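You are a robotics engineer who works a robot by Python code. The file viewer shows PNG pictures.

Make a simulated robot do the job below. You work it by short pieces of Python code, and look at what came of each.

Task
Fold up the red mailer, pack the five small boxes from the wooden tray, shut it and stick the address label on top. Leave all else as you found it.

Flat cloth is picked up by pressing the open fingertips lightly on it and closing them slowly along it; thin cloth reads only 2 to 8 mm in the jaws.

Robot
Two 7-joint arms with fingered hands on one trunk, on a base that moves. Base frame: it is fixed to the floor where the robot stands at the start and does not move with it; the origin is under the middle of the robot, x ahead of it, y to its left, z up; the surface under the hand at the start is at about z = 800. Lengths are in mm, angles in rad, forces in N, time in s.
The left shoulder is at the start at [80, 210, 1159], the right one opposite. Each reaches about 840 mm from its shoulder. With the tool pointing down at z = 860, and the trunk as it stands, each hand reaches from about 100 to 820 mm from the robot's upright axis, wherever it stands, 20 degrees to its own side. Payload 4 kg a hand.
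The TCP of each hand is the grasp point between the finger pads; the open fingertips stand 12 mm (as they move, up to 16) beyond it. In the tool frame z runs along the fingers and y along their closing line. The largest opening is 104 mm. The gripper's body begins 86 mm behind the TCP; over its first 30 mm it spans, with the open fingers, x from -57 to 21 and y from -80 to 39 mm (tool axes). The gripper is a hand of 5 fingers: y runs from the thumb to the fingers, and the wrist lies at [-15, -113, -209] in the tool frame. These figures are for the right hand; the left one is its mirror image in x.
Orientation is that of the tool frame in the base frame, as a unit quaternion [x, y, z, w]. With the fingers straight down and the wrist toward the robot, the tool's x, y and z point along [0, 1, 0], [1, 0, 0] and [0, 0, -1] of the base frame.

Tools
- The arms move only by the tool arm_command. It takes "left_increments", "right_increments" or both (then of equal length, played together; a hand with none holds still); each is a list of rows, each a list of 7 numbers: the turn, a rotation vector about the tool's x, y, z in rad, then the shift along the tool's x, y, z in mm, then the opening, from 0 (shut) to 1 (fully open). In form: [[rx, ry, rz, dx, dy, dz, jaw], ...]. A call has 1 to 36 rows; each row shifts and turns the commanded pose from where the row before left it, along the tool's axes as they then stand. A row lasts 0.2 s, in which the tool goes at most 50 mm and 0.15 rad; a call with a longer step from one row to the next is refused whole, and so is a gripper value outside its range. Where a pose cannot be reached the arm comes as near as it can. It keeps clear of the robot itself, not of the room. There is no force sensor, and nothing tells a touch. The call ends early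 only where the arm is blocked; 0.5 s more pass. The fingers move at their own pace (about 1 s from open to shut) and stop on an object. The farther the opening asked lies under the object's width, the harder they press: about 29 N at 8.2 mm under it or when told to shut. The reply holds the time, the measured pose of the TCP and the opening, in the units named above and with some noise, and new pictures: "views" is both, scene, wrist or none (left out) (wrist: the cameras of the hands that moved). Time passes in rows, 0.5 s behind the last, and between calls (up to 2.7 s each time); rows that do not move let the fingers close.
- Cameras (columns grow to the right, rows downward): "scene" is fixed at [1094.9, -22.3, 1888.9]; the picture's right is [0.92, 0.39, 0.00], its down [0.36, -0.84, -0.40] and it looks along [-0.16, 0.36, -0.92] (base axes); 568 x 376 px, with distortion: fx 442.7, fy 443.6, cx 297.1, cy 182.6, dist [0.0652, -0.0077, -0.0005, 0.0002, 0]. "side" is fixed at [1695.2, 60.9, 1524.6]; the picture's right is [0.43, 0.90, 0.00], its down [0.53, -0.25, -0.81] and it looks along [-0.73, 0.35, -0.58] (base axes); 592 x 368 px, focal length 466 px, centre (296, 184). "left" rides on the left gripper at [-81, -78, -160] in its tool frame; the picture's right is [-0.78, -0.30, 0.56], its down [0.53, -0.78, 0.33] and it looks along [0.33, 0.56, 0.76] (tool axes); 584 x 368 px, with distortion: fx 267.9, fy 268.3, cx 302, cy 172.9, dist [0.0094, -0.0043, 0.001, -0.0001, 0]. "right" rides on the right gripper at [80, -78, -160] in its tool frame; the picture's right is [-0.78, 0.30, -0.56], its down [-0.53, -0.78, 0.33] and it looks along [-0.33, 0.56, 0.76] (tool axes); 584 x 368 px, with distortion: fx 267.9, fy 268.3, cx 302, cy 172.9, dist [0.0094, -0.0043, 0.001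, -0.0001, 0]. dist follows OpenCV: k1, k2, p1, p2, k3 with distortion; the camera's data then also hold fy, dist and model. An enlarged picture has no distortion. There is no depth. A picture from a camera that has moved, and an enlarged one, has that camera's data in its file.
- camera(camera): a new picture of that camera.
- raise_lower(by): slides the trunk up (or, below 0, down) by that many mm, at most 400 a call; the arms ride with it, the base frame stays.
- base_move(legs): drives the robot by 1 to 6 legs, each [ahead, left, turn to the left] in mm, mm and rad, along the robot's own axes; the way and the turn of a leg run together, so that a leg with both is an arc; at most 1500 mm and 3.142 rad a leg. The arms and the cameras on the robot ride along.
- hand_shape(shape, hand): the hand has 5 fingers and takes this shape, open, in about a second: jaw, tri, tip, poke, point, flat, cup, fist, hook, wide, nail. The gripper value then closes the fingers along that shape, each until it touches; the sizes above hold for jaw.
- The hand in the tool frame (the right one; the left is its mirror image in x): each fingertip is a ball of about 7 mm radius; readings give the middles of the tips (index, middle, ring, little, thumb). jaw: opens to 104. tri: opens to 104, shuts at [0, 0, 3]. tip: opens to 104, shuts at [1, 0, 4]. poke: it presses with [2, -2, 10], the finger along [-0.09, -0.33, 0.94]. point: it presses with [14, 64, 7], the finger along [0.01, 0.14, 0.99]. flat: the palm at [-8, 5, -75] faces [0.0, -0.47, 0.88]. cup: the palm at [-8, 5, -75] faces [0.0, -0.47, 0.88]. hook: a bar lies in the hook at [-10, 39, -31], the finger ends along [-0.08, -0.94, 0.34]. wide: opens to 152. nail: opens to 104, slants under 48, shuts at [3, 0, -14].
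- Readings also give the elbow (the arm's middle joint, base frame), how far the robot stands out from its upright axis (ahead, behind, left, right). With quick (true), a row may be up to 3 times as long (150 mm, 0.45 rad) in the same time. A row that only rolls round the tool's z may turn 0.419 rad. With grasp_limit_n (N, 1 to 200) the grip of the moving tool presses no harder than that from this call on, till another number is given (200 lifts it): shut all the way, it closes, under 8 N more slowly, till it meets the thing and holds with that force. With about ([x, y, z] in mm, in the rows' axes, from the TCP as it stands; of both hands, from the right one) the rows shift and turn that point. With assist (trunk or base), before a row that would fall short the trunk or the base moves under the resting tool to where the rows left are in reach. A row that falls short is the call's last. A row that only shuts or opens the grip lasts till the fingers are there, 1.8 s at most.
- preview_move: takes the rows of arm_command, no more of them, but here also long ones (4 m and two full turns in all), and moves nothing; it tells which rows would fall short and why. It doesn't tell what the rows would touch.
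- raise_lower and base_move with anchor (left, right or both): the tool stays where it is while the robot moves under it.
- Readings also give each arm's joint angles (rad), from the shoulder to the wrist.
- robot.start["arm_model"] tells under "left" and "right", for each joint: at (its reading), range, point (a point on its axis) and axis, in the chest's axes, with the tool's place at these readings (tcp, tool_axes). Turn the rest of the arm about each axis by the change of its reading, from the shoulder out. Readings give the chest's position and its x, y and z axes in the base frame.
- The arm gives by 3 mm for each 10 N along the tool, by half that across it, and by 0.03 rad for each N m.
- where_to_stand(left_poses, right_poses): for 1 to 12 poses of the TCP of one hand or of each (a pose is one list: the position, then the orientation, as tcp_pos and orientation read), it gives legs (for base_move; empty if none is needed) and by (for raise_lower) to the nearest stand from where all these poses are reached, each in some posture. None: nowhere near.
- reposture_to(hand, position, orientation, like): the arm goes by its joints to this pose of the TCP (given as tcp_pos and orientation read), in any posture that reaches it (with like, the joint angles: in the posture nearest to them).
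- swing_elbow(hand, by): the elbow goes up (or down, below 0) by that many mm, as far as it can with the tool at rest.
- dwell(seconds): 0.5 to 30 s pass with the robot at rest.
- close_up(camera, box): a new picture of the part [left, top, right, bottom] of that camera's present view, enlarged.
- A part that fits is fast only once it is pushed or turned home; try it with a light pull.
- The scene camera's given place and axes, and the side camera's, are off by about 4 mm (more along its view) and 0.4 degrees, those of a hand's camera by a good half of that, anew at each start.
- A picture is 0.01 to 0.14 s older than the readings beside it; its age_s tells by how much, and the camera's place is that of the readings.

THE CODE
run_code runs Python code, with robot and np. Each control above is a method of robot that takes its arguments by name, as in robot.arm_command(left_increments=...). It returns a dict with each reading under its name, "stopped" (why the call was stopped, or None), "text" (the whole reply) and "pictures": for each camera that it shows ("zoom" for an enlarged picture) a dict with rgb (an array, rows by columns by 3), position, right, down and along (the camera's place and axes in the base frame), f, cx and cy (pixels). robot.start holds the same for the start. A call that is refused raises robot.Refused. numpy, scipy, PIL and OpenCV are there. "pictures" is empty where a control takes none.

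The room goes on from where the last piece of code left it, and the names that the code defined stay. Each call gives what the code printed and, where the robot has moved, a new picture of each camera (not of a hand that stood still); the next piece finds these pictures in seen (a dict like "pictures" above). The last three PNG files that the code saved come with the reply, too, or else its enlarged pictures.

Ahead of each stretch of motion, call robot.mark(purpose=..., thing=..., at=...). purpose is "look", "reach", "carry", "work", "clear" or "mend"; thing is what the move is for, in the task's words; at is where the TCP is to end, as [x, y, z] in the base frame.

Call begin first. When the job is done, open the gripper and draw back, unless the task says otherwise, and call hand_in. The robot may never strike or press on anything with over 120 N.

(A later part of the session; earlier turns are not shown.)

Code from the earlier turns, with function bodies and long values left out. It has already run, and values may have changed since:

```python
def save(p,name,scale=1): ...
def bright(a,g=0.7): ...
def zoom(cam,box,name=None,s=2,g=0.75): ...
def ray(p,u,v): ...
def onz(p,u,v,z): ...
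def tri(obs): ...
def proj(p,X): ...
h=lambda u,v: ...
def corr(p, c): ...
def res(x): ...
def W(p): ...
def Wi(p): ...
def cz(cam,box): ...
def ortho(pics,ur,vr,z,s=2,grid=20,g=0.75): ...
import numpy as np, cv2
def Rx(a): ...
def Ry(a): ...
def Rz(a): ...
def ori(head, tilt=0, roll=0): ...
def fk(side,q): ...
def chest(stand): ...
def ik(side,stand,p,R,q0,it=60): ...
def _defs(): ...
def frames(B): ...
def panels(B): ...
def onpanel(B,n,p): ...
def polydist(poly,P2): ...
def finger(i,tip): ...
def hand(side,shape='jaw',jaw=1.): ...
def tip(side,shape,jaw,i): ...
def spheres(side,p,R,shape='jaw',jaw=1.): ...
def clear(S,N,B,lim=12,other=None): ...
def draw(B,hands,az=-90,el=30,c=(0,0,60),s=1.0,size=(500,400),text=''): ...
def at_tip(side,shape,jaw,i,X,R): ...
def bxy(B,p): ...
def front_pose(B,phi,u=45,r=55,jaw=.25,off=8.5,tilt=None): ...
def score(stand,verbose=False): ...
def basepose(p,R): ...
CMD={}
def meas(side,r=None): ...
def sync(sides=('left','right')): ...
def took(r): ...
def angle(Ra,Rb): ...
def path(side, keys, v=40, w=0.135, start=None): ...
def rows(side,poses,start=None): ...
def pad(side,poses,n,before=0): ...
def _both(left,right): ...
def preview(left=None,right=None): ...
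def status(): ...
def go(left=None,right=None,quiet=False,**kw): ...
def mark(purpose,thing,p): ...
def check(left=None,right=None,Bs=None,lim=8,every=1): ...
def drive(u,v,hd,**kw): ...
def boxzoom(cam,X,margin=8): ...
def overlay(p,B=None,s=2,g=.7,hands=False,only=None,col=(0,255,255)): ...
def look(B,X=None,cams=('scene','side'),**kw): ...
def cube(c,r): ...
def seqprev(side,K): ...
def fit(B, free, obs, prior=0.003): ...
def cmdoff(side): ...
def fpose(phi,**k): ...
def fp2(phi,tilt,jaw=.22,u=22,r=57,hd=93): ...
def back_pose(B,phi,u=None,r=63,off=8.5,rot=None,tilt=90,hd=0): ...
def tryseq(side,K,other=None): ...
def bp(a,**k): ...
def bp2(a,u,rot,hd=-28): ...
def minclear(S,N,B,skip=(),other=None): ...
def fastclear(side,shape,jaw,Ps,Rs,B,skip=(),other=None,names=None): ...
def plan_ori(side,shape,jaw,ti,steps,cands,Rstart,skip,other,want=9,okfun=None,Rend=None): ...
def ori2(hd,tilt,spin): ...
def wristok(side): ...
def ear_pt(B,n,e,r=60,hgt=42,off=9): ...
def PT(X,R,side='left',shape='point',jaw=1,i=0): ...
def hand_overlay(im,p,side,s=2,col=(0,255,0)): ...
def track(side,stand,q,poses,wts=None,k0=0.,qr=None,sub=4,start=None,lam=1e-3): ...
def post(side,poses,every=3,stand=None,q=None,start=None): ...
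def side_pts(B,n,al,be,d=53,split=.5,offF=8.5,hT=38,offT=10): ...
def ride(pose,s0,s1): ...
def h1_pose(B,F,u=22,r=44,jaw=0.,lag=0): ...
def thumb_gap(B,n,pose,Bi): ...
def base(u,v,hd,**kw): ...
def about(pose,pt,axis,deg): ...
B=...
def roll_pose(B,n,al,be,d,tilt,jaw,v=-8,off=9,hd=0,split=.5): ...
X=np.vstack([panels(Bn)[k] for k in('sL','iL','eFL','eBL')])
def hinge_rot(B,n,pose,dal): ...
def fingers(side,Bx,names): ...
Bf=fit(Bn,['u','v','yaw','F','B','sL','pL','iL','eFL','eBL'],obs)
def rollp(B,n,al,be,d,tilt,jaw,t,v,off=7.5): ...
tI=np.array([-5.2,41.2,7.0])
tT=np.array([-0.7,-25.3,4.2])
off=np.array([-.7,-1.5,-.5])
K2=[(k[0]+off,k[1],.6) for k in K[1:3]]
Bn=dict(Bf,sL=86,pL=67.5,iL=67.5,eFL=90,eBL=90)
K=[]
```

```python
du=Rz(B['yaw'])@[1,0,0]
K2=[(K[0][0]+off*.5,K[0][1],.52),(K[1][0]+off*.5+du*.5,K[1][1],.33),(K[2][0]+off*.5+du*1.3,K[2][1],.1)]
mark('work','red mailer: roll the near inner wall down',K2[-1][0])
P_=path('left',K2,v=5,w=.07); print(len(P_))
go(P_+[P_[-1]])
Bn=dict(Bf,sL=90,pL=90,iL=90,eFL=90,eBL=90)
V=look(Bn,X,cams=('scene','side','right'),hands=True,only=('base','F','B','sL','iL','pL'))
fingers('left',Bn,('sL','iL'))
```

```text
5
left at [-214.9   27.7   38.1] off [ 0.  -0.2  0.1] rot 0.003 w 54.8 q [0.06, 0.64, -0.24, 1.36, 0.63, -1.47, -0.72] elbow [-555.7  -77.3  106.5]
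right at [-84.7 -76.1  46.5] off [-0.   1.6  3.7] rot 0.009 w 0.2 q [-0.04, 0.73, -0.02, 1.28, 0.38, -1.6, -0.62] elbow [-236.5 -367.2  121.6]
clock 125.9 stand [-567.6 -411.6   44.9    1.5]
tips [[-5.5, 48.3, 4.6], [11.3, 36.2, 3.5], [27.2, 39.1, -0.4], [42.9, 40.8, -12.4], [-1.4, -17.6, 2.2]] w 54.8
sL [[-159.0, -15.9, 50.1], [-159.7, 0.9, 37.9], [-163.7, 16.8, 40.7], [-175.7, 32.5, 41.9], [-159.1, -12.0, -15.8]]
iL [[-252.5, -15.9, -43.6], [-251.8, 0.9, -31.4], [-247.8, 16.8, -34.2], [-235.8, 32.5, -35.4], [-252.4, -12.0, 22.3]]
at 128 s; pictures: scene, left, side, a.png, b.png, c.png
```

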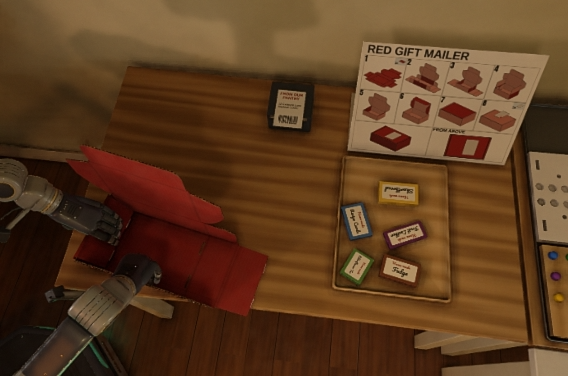

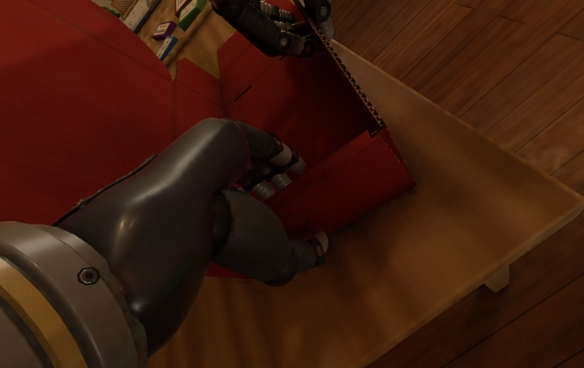

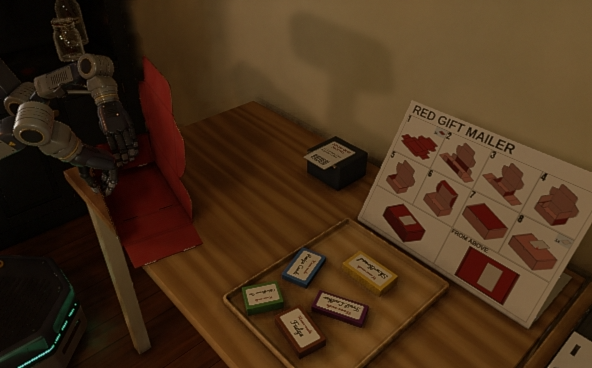

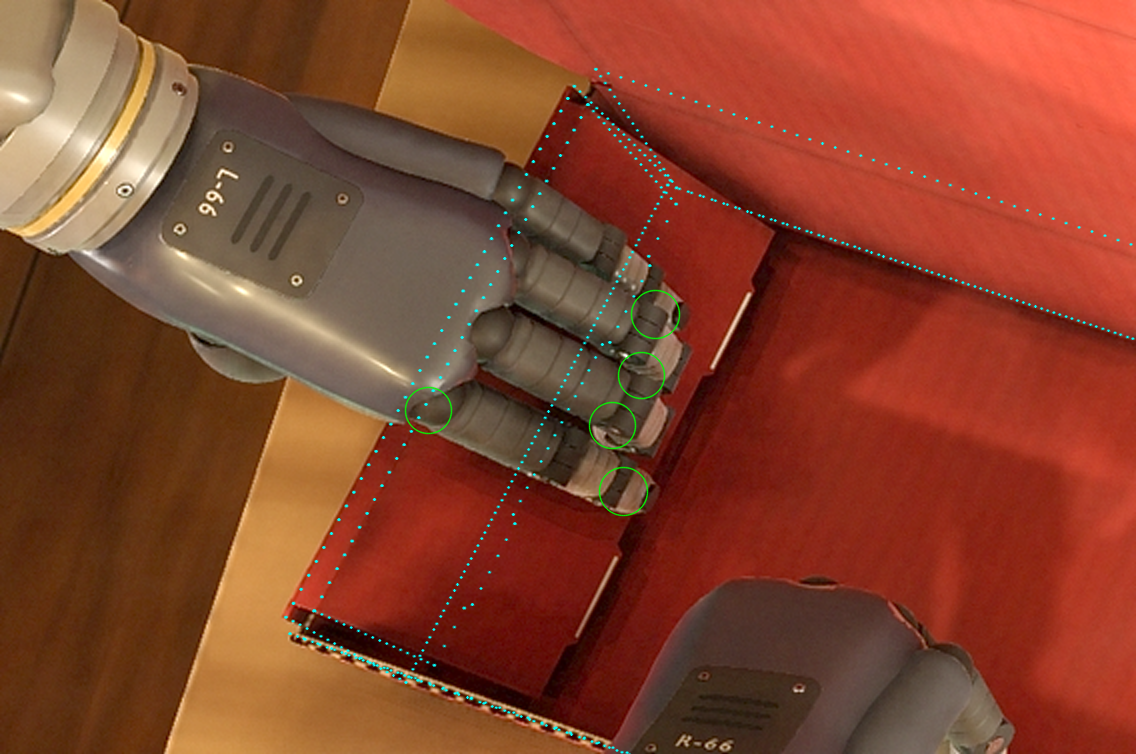

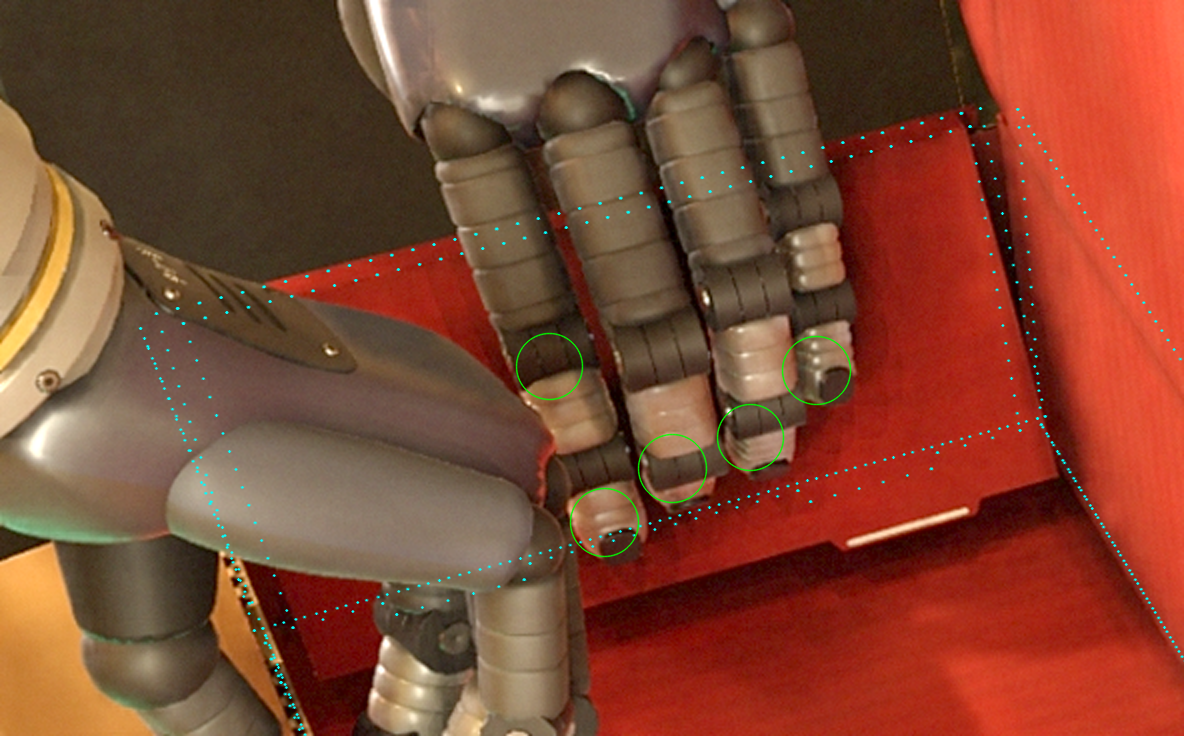

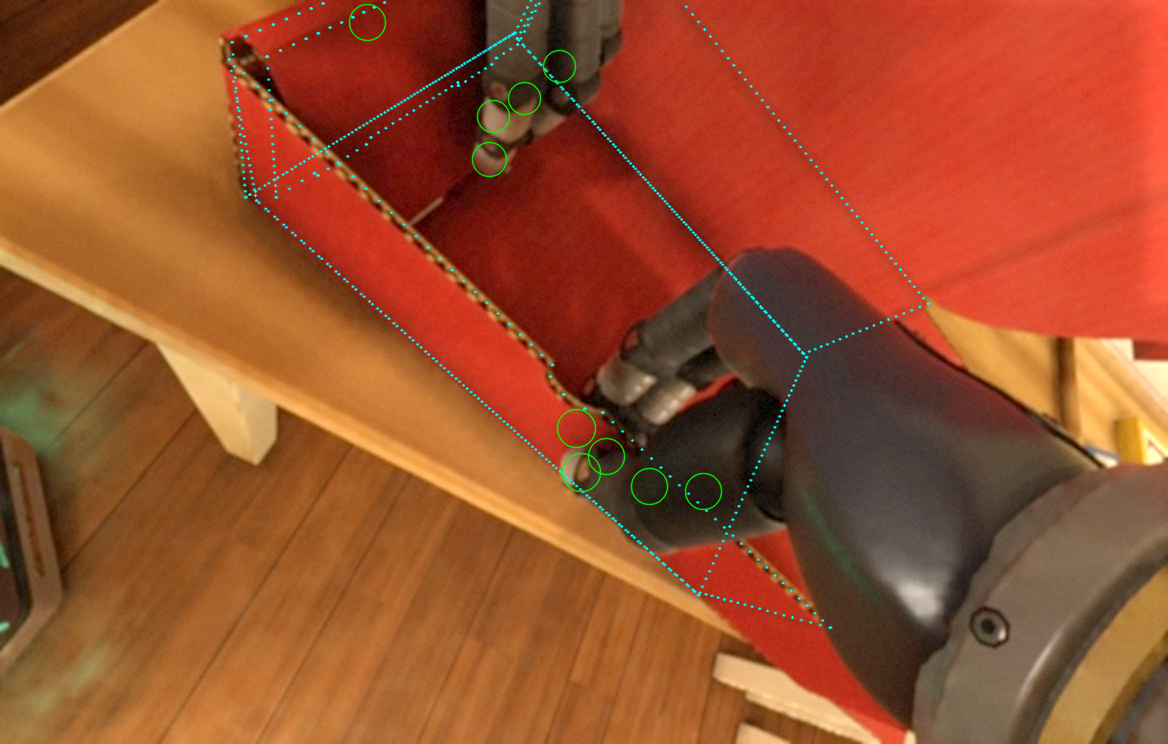

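```python
r=robot.camera(camera='left'); print(r['text'])
r=took(robot.dwell(seconds=.5)); status()
V=look(Bn,X,cams=('scene','side','left'),hands=True,only=('base','F','B','sL','iL','pL'))
fingers('left',Bn,('sL','iL'))
```

```text
taken
left at [-214.3   27.9   38.3] off [ 0.6 -0.1  0.3] rot 0.003 w 54.8 q [0.06, 0.64, -0.24, 1.35, 0.63, -1.47, -0.73] elbow [-554.6  -81.   107.4]
right at [-85.3 -76.4  46.3] off [-0.6  1.2  3.5] rot 0.006 w 0.2 q [-0.04, 0.73, -0.02, 1.28, 0.38, -1.6, -0.62] elbow [-236.5 -367.2  121.6]
clock 131.0 stand [-567.6 -411.6   44.9    1.5]
tips [[-5.5, 48.3, 4.6], [10.9, 36.8, 3.9], [27.2, 39.1, -0.4], [42.9, 40.8, -12.4], [-1.4, -17.6, 2.2]] w 54.8
sL [[-159.3, -15.8, 50.6], [-159.6, 0.6, 39.1], [-164.0, 16.9, 41.2], [-176.0, 32.6, 42.5], [-159.2, -11.7, -15.3]]
iL [[-252.2, -15.8, -44.1], [-251.9, 0.6, -32.6], [-247.5, 16.9, -34.7], [-235.5, 32.6, -36.0], [-252.3, -11.7, 21.8]]
at 133 s; pictures: scene, side, a.png, b.png, c.png
```

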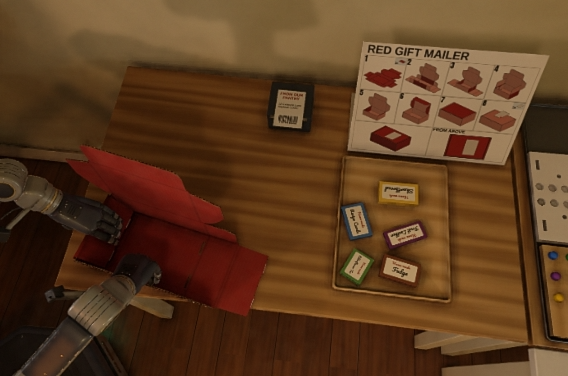

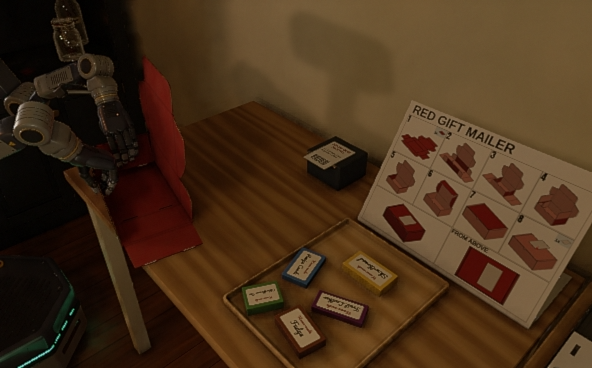

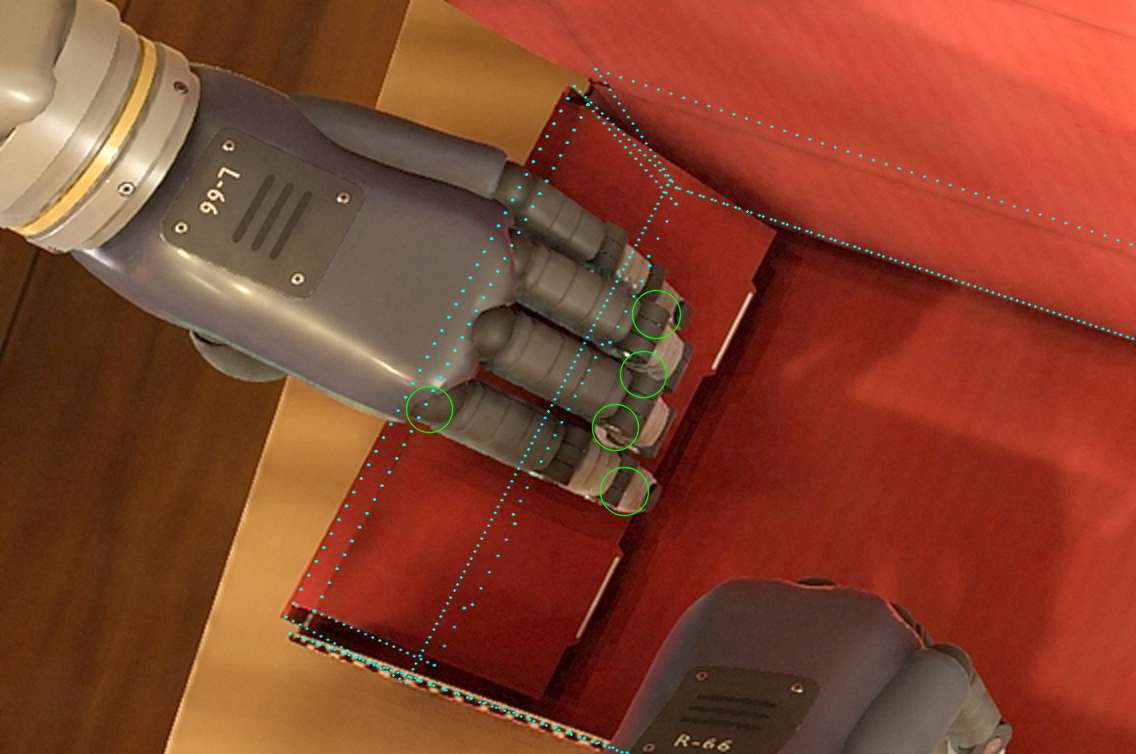

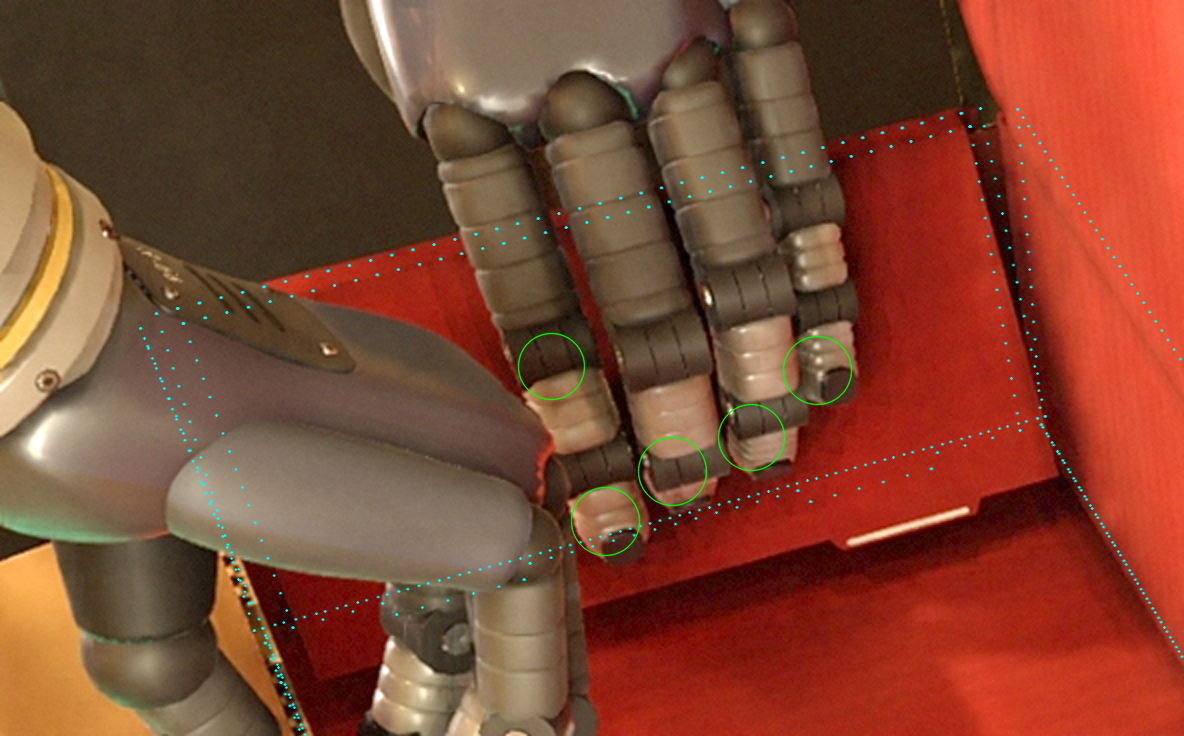

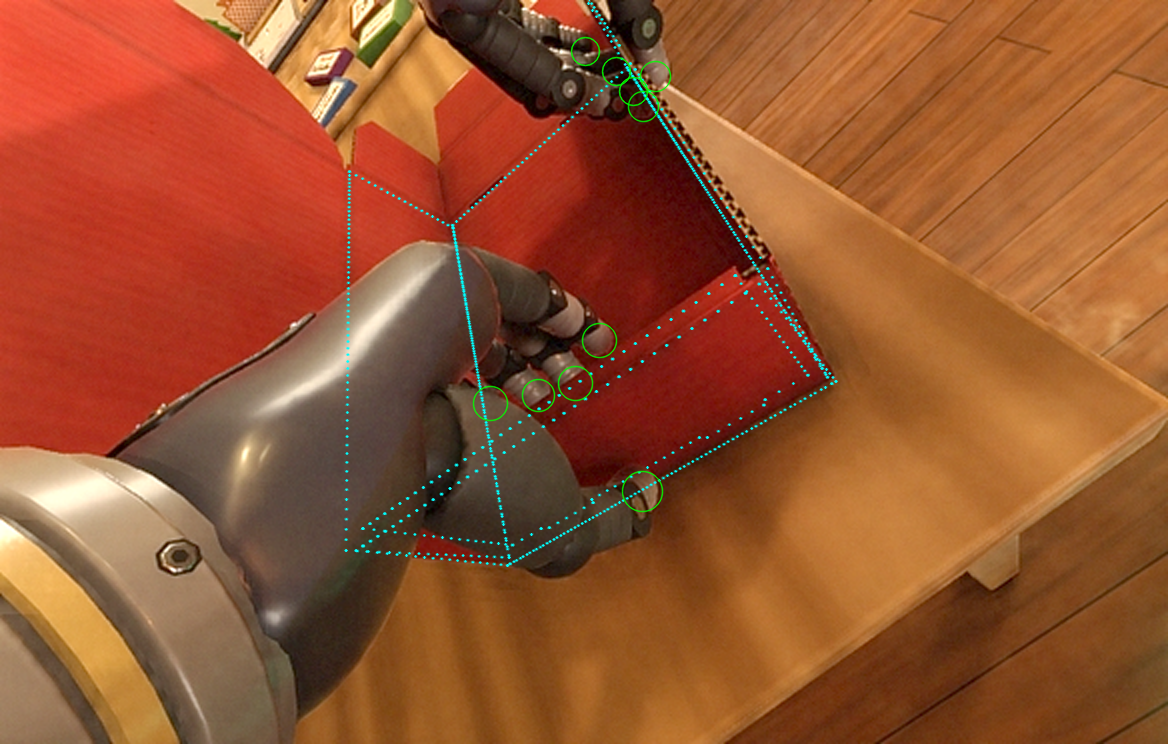

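```python
p,R,_=CMD['left']
q=(p+du*2.0,R,0.)
mark('work','red mailer: press the near inner wall out against the ears',q[0])
go([q,q,q,q],grasp_limit_n=40)
V=look(Bn,X,cams=('scene','side','left'),hands=True,only=('base','F','B','sL','iL','pL'))
fingers('left',Bn,('sL','iL'))
```

```text
left at [-210.9   28.1   37.8] off [ 2.1  0.6 -0.2] rot 0.003 w 55.0 q [0.06, 0.65, -0.24, 1.35, 0.63, -1.47, -0.72] elbow [-555.6  -76.2  107. ]
right at [-85.1 -76.2  46.3] off [-0.4  1.5  3.5] rot 0.007 w 0.2 q [-0.04, 0.73, -0.02, 1.28, 0.38, -1.6, -0.62] elbow [-236.5 -367.2  121.6]
clock 135.0 stand [-567.6 -411.6   44.9    1.5]
tips [[-5.5, 48.3, 4.6], [11.3, 35.9, 4.0], [27.2, 39.1, -0.4], [42.9, 40.8, -12.4], [-1.4, -17.6, 2.2]] w 55.0
sL [[-158.8, -14.8, 53.9], [-159.0, 2.0, 41.5], [-163.5, 17.9, 44.5], [-175.5, 33.6, 45.8], [-158.7, -10.7, -12.0]]
iL [[-252.7, -14.8, -47.4], [-252.5, 2.0, -35.0], [-248.0, 17.9, -38.0], [-236.0, 33.6, -39.3], [-252.8, -10.7, 18.5]]
at 137 s; pictures: scene, side, a.png, b.png, c.png
```

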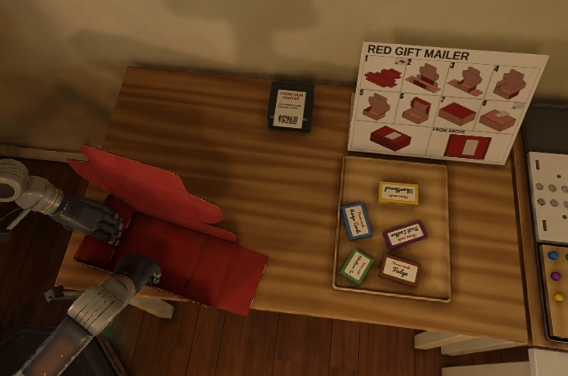

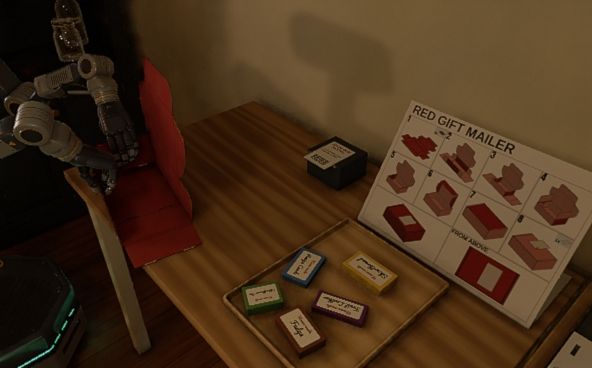

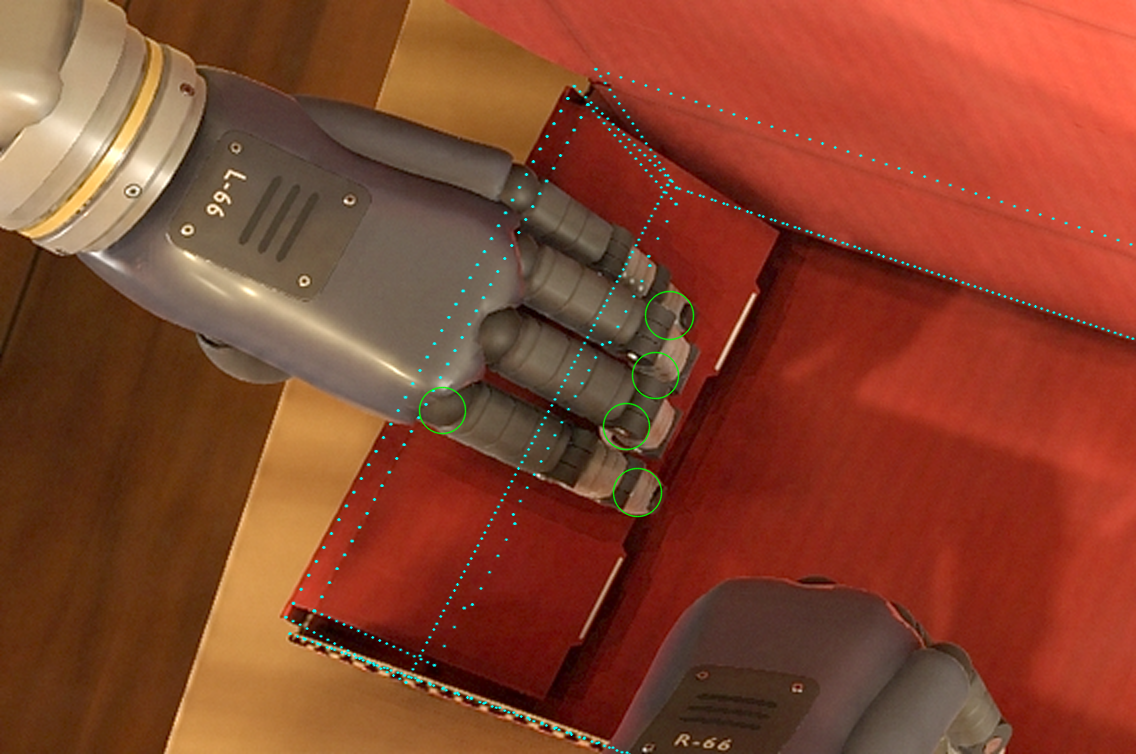

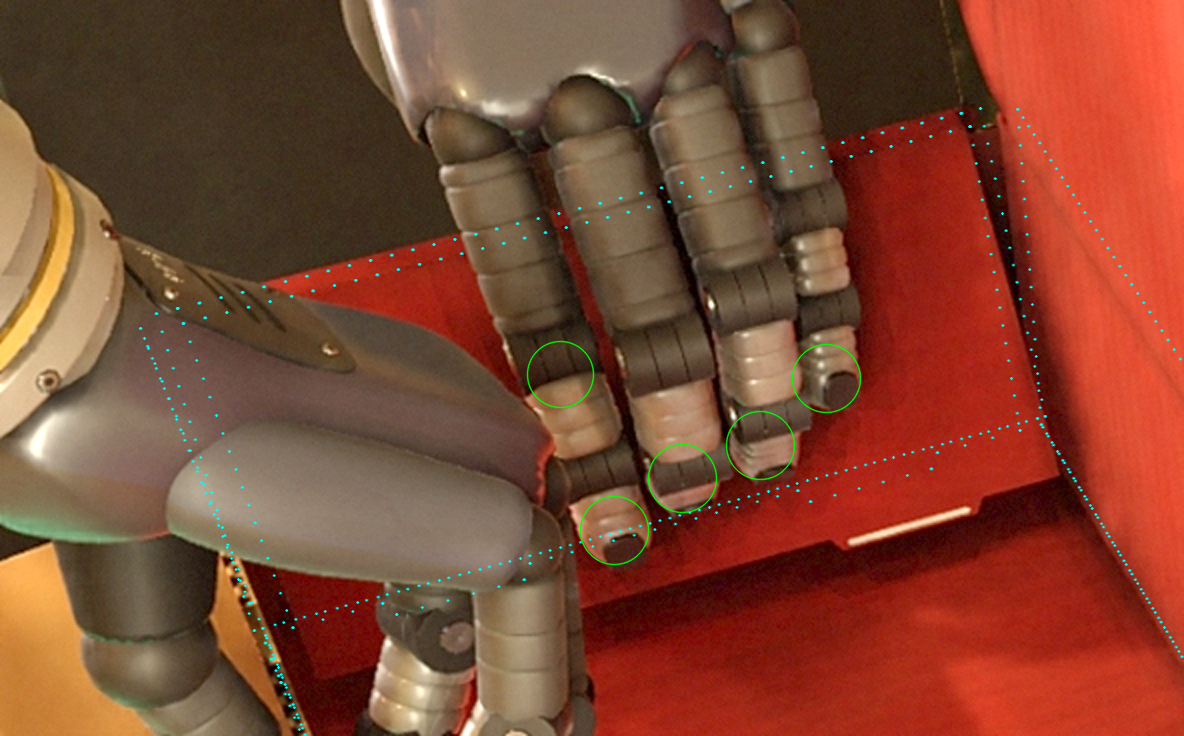

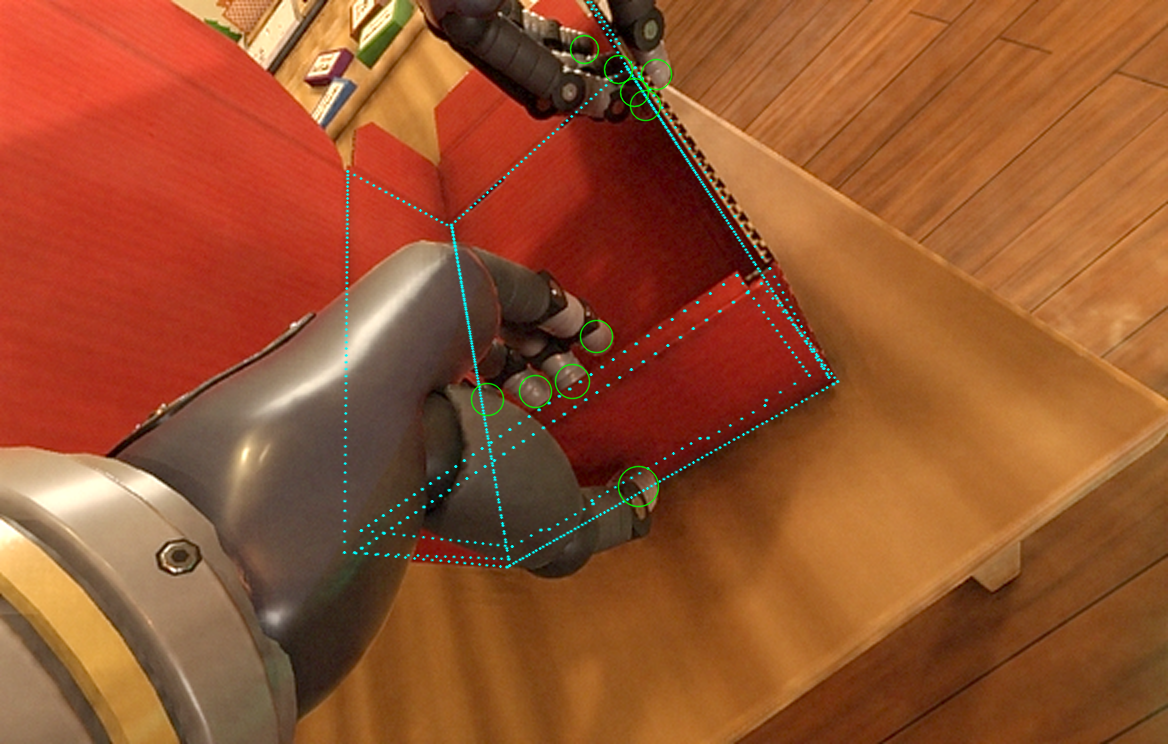

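```python
p,R,_=CMD['left']; dz=np.array([0,0,1.])
K=[(p-du*14-dz*3,R,.53),(p-du*25-dz*6,R,.53)]
for k in K: print(clear(*spheres('left',k[0],k[1],'jaw',.53),Bn,6))
mark('work','red mailer: press the near inner wall out against the ears',K[-1][0])
go(path('left',K,v=6))
V=look(Bn,X,cams=('scene','side','right'),hands=True,only=('base','F','B','sL','iL','pL'))
fingers('left',Bn,('sL','iL'))
```

```text
{}
{'eFL': (1.8, 'indextip'), 'eBL': (1.4, 'littletip'), 'sL': (4.4, 'littletip'), 'pL': (1.4, 'index1'), 'iL': (-2.1, 'littletip')}
left at [-235.2   31.2   32.7] off [ 2.1 -1.7  0.7] rot 0.012 w 58.4 q [0.1, 0.59, -0.23, 1.41, 0.65, -1.5, -0.76] elbow [-567.8  -83.8   98.1]
right at [-87.5 -73.8  46.9] off [-2.8  3.8  4.1] rot 0.011 w 0.2 q [-0.05, 0.73, -0.02, 1.28, 0.38, -1.6, -0.62] elbow [-240.9 -369.1  121.3]
clock 138.9 stand [-567.6 -411.6   44.9    1.6]
tips [[-6.0, 38.7, 4.2], [10.8, 37.7, 3.8], [26.6, 37.0, -0.2], [42.4, 37.4, -11.6], [-0.7, -34.8, 2.8]] w 58.4
sL [[-154.1, -17.7, 19.8], [-154.4, -0.9, 18.9], [-158.4, 14.9, 18.1], [-169.8, 30.7, 18.1], [-152.1, -12.0, -53.6]]
iL [[-257.4, -17.7, -13.3], [-257.1, -0.9, -12.4], [-253.1, 14.9, -11.6], [-241.7, 30.7, -11.6], [-259.4, -12.0, 60.1]]
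at 139 s; pictures: scene, right, left, side, a.png, b.png, c.png
```

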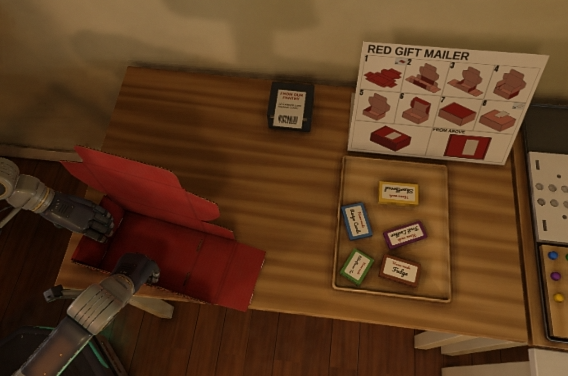

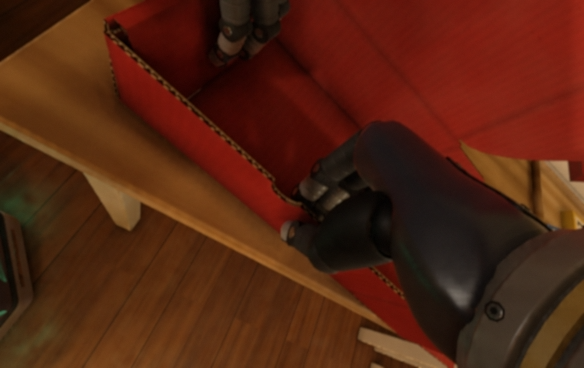

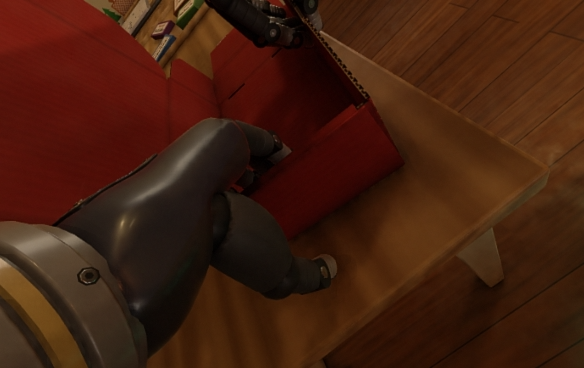

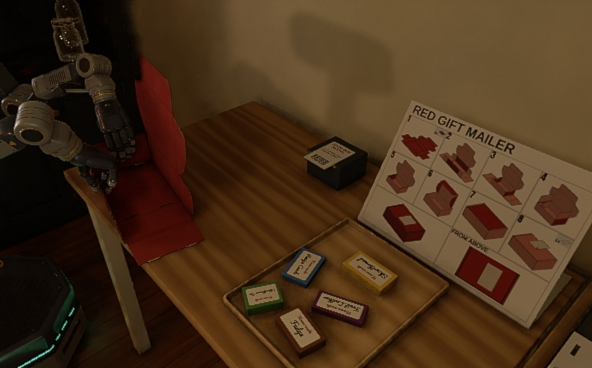

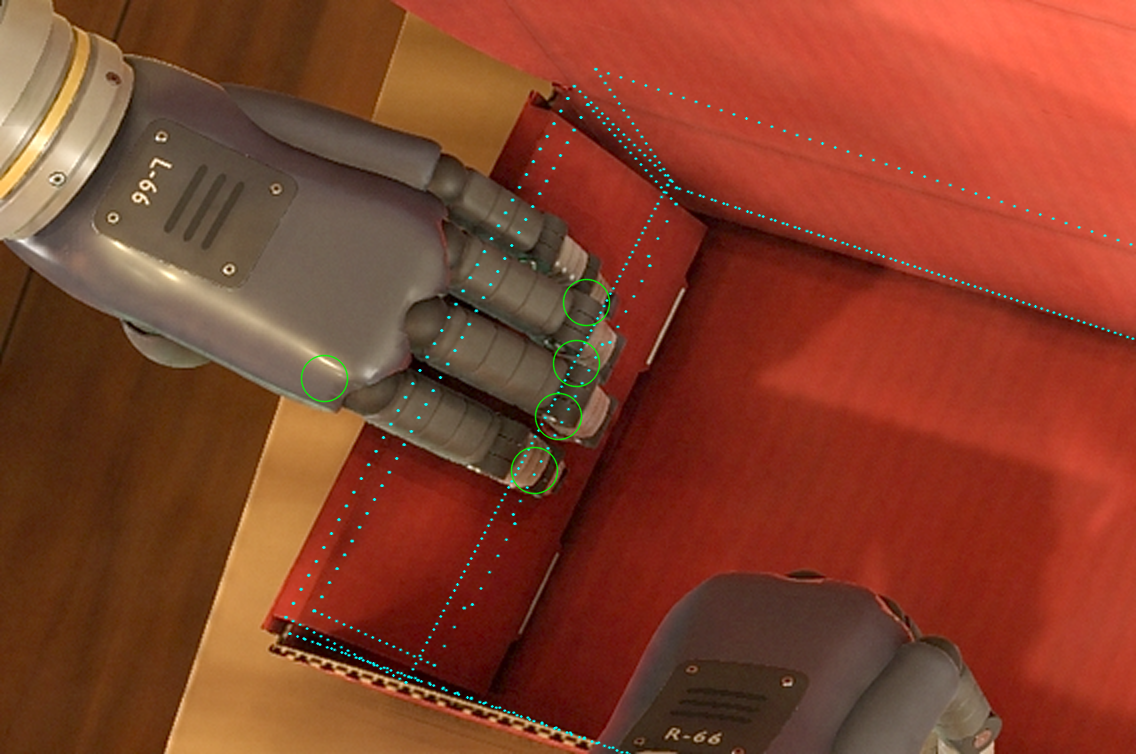

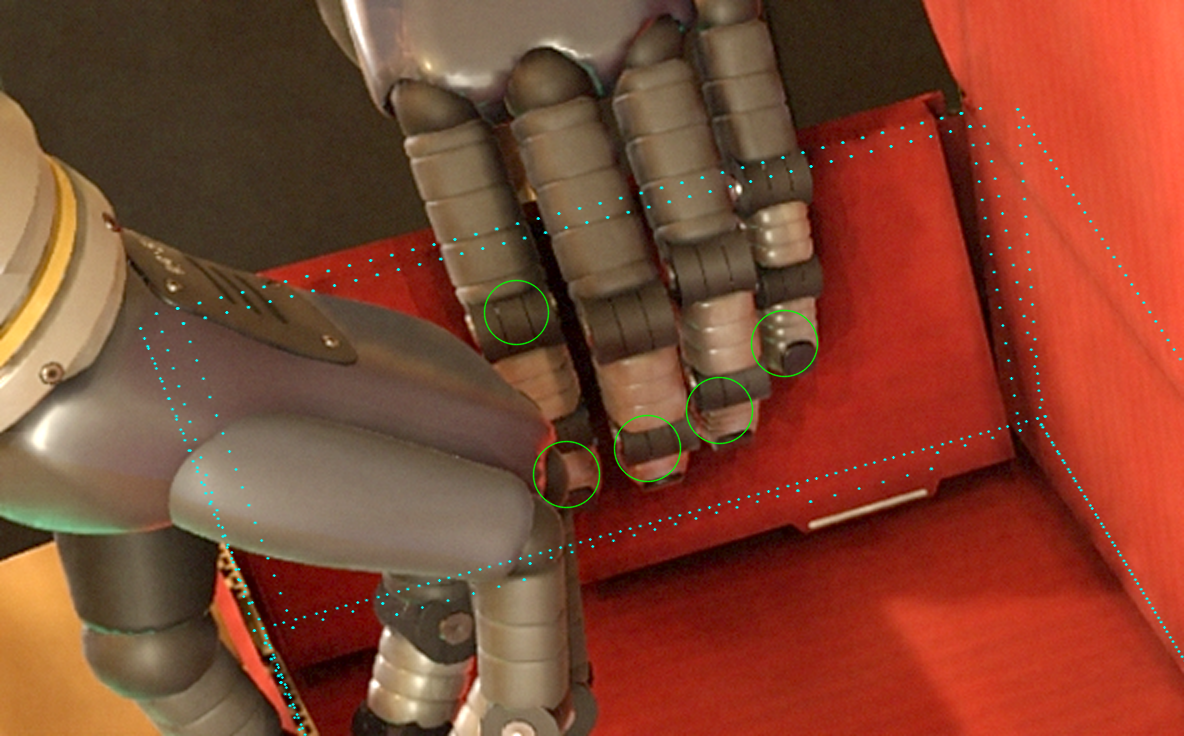

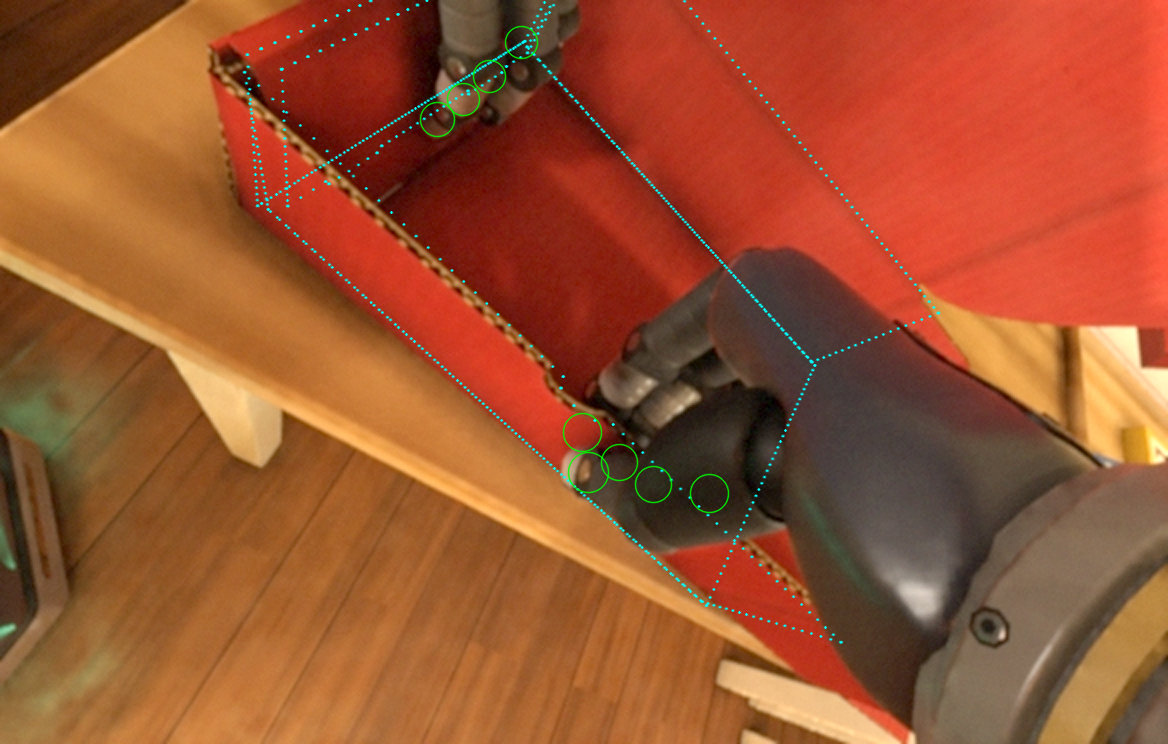

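```python
a,b,c=V['scene'],V['side'],V['right']
obs=[(a,'iL',(-284,76,-1.5),(706,229)),(a,'iL',(-284,-76,-1.5),(490,692)),(a,'iL',(-209,79,-1.5),(553,110)),(a,'iL',(-209,-79,-1.5),(283,622)),
(b,'iL',(-284,76,-1.5),(1014,457)),(b,'iL',(-284,28,-1.5),(793,523)),(a,'iL',(-284,-28,-1.5),(560,546)),(a,'iL',(-284,28,-1.5),(643,368)),(b,'iL',(-209,79,-1.5),(937,118)),(b,'iL',(-284,-76,-1.5),(300,664)),
(c,'sL',(-202.5,-83,-1.5),(208,48)),(a,'sL',(-202.5,-83,-1.5),(261,626)),(a,'sL',(-202.5,83,-1.5),(532,92)),(b,'sL',(-202.5,83,-1.5),(941,92)),(c,'sL',(-125.3,-83,-1.5),(233,200)),
(c,'F',(-122.3,-158,0),(217,70)),(a,'F',(-122.3,-158,0),(272,648)),(c,'F',(-10.5,-158,0),(549,372)),(c,'F',(-122.3,-81.3,-1.5),(240,205)),(a,'B',(-122.3,158.3,0),(555,86)),(b,'B',(-122.3,158.3,0),(965,95))]
Bf=fit(dict(Bn,sL=87,pL=70,iL=92),['u','v','yaw','F','B','sL','pL','iL'],obs)
fingers('left',Bf,('sL','iL'))
save(overlay(a,Bf,hands=True,only=('base','F','B','sL','iL','pL')),'a.png')
save(overlay(b,Bf,hands=True,only=('base','F','B','sL','iL','pL')),'b.png')
print('tab tip',Rz(-Bf['yaw'])@(onpanel(Bf,'iL',(-287.5,43,0))-[Bf['u'],Bf['v'],0]))
save(bright(boxzoom('side',cube(onpanel(Bf,'iL',(-270,55,0)),(25,35,30)))['rgb'],.6),'c.png')
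```

```text
{'u': -98.5, 'v': 11.8, 'yaw': -10.6, 'F': 85.8, 'B': 86.1, 'sL': 89.6, 'pL': 95.8, 'iL': 65.9} res mm [1.9 2.  0.5 3.4 1.  0.9 0.9 0.6 0.5 2.7 1.2 1.1 0.6 0.2 0.6 1.1 1.2 0.5 2.5 0.8 0.7]
tips [[-6.0, 38.7, 4.2], [10.8, 37.7, 3.8], [26.6, 37.0, -0.2], [42.4, 37.4, -11.6], [-0.7, -34.8, 2.8]] w 58.4
sL [[-153.9, -13.4, 26.1], [-154.3, 3.4, 25.7], [-158.3, 19.2, 25.5], [-169.7, 35.0, 26.0], [-152.4, -5.4, -47.1]]
iL [[-260.7, -13.4, -3.6], [-260.2, 3.4, -3.3], [-256.4, 19.2, -4.3], [-245.7, 35.0, -8.4], [-239.1, -5.4, 66.4]]
tab tip [-94.2  43.    3.7]
at 139 s; pictures: a.png, b.png, c.png
```

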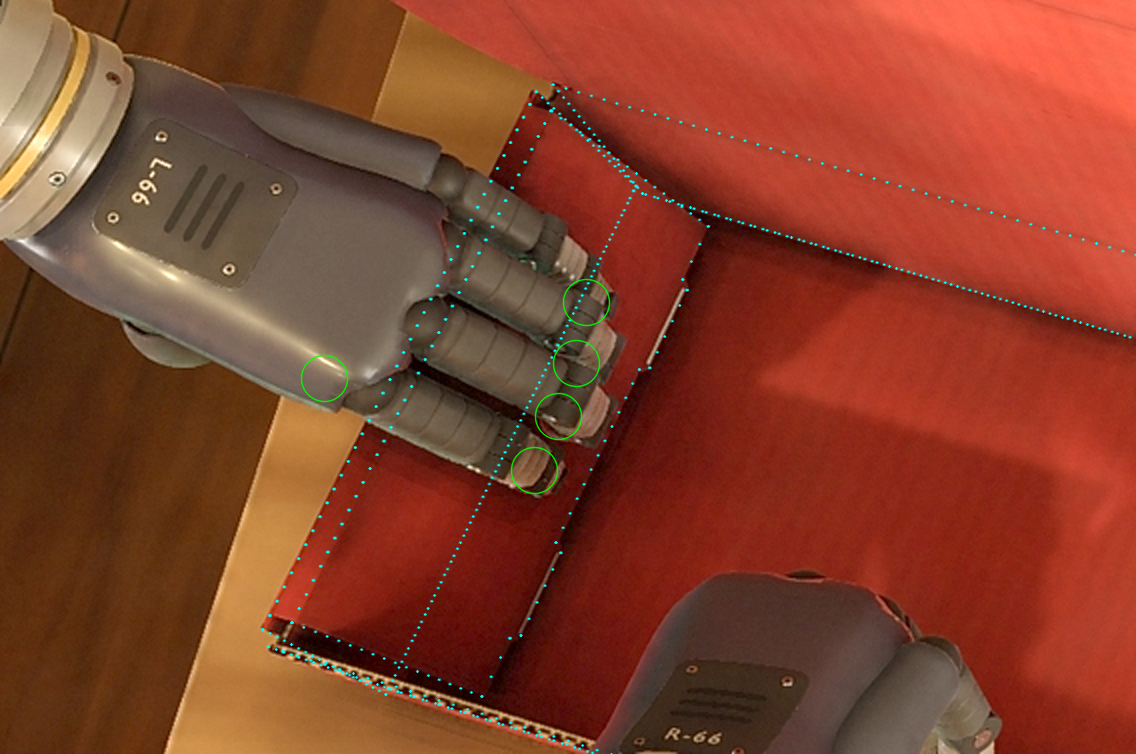

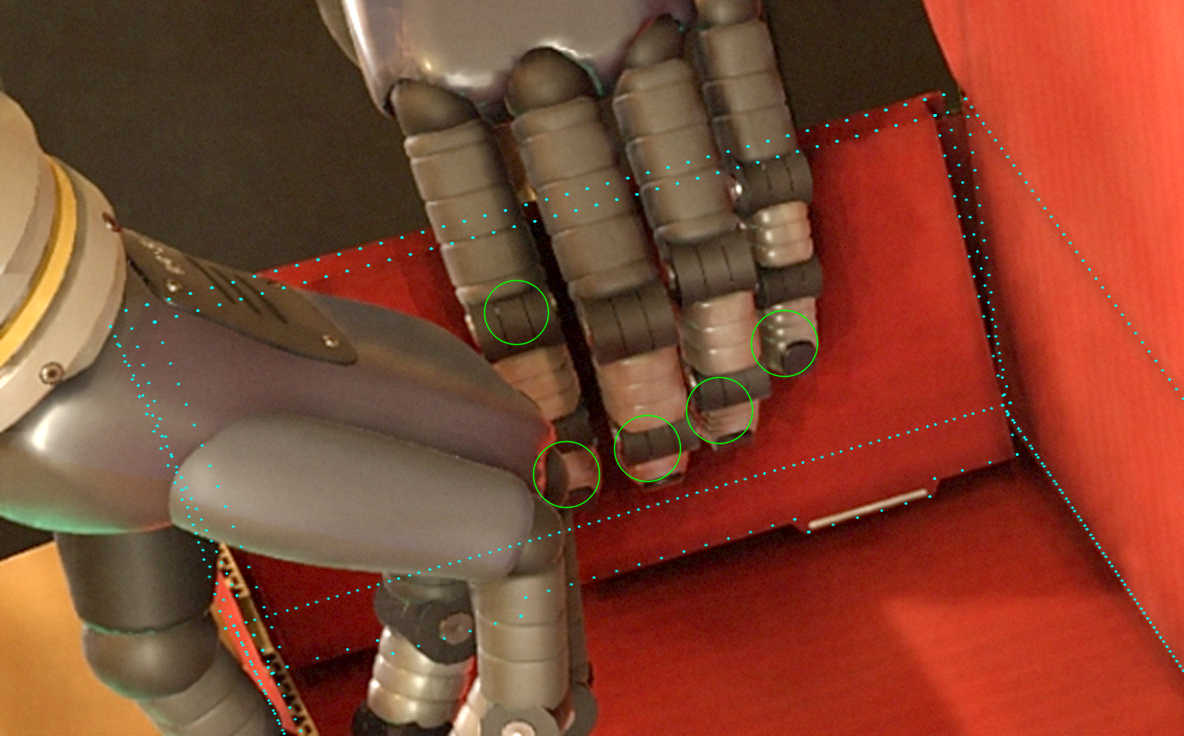

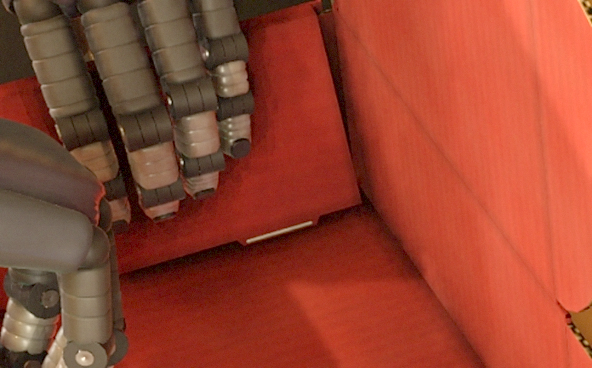

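```python
B.update({k:Bf[k] for k in('u','v','yaw','F','B')}); du=Rz(B['yaw'])@[1,0,0]
p,R,_=CMD['left']; R2=ori(B['yaw']-.5,2)
K=[(p+du*5+dz*.5,R2,.44),(p+du*10+dz*1,R2,.35),(p+du*14+dz*1.5,R2,.27),(p+du*17+dz*1.5,R2,.19),(p+du*19+dz*1.5,R2,.1),(p+du*20+dz*1.5,R2,0.),(p+du*20+dz*1.5,R2,0.)]
mark('work','red mailer: press the near inner wall out against the ears',K[-1][0])
go(K)
V=look(Bn:=dict(B,sL=90,pL=90,iL=90),X,cams=('scene','side','right'),hands=True,only=('base','F','B','sL','iL','pL'))
fingers('left',Bn,('sL','iL'))
```

```text
left at [-218.3   31.2   33.4] off [-0.6  2.  -0.1] rot 0.005 w 17.9 q [0.07, 0.62, -0.24, 1.37, 0.61, -1.46, -0.71] elbow [-557.3  -80.6  104.8]
right at [-83.8 -76.4  47.5] off [0.9 1.2 4.7] rot 0.008 w 0.2 q [-0.04, 0.73, -0.02, 1.28, 0.38, -1.6, -0.63] elbow [-240.8 -366.2  121. ]
clock 141.1 stand [-567.6 -411.6   44.9    1.5]
tips [[-5.1, 15.7, 3.3], [12.2, 16.4, 2.7], [28.0, 18.4, -0.4], [43.2, 18.4, -11.6], [-1.1, -1.9, -2.0]] w 17.9
sL [[-154.4, -8.1, 19.8], [-155.1, 9.2, 20.5], [-158.3, 25.0, 22.5], [-169.5, 40.1, 22.2], [-159.1, -4.0, 2.0]]
iL [[-257.1, -8.1, -13.3], [-256.4, 9.2, -14.0], [-253.2, 25.0, -16.0], [-242.0, 40.1, -15.7], [-252.4, -4.0, 4.5]]
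at 141 s; pictures: scene, right, left, side, a.png, b.png, c.png
```

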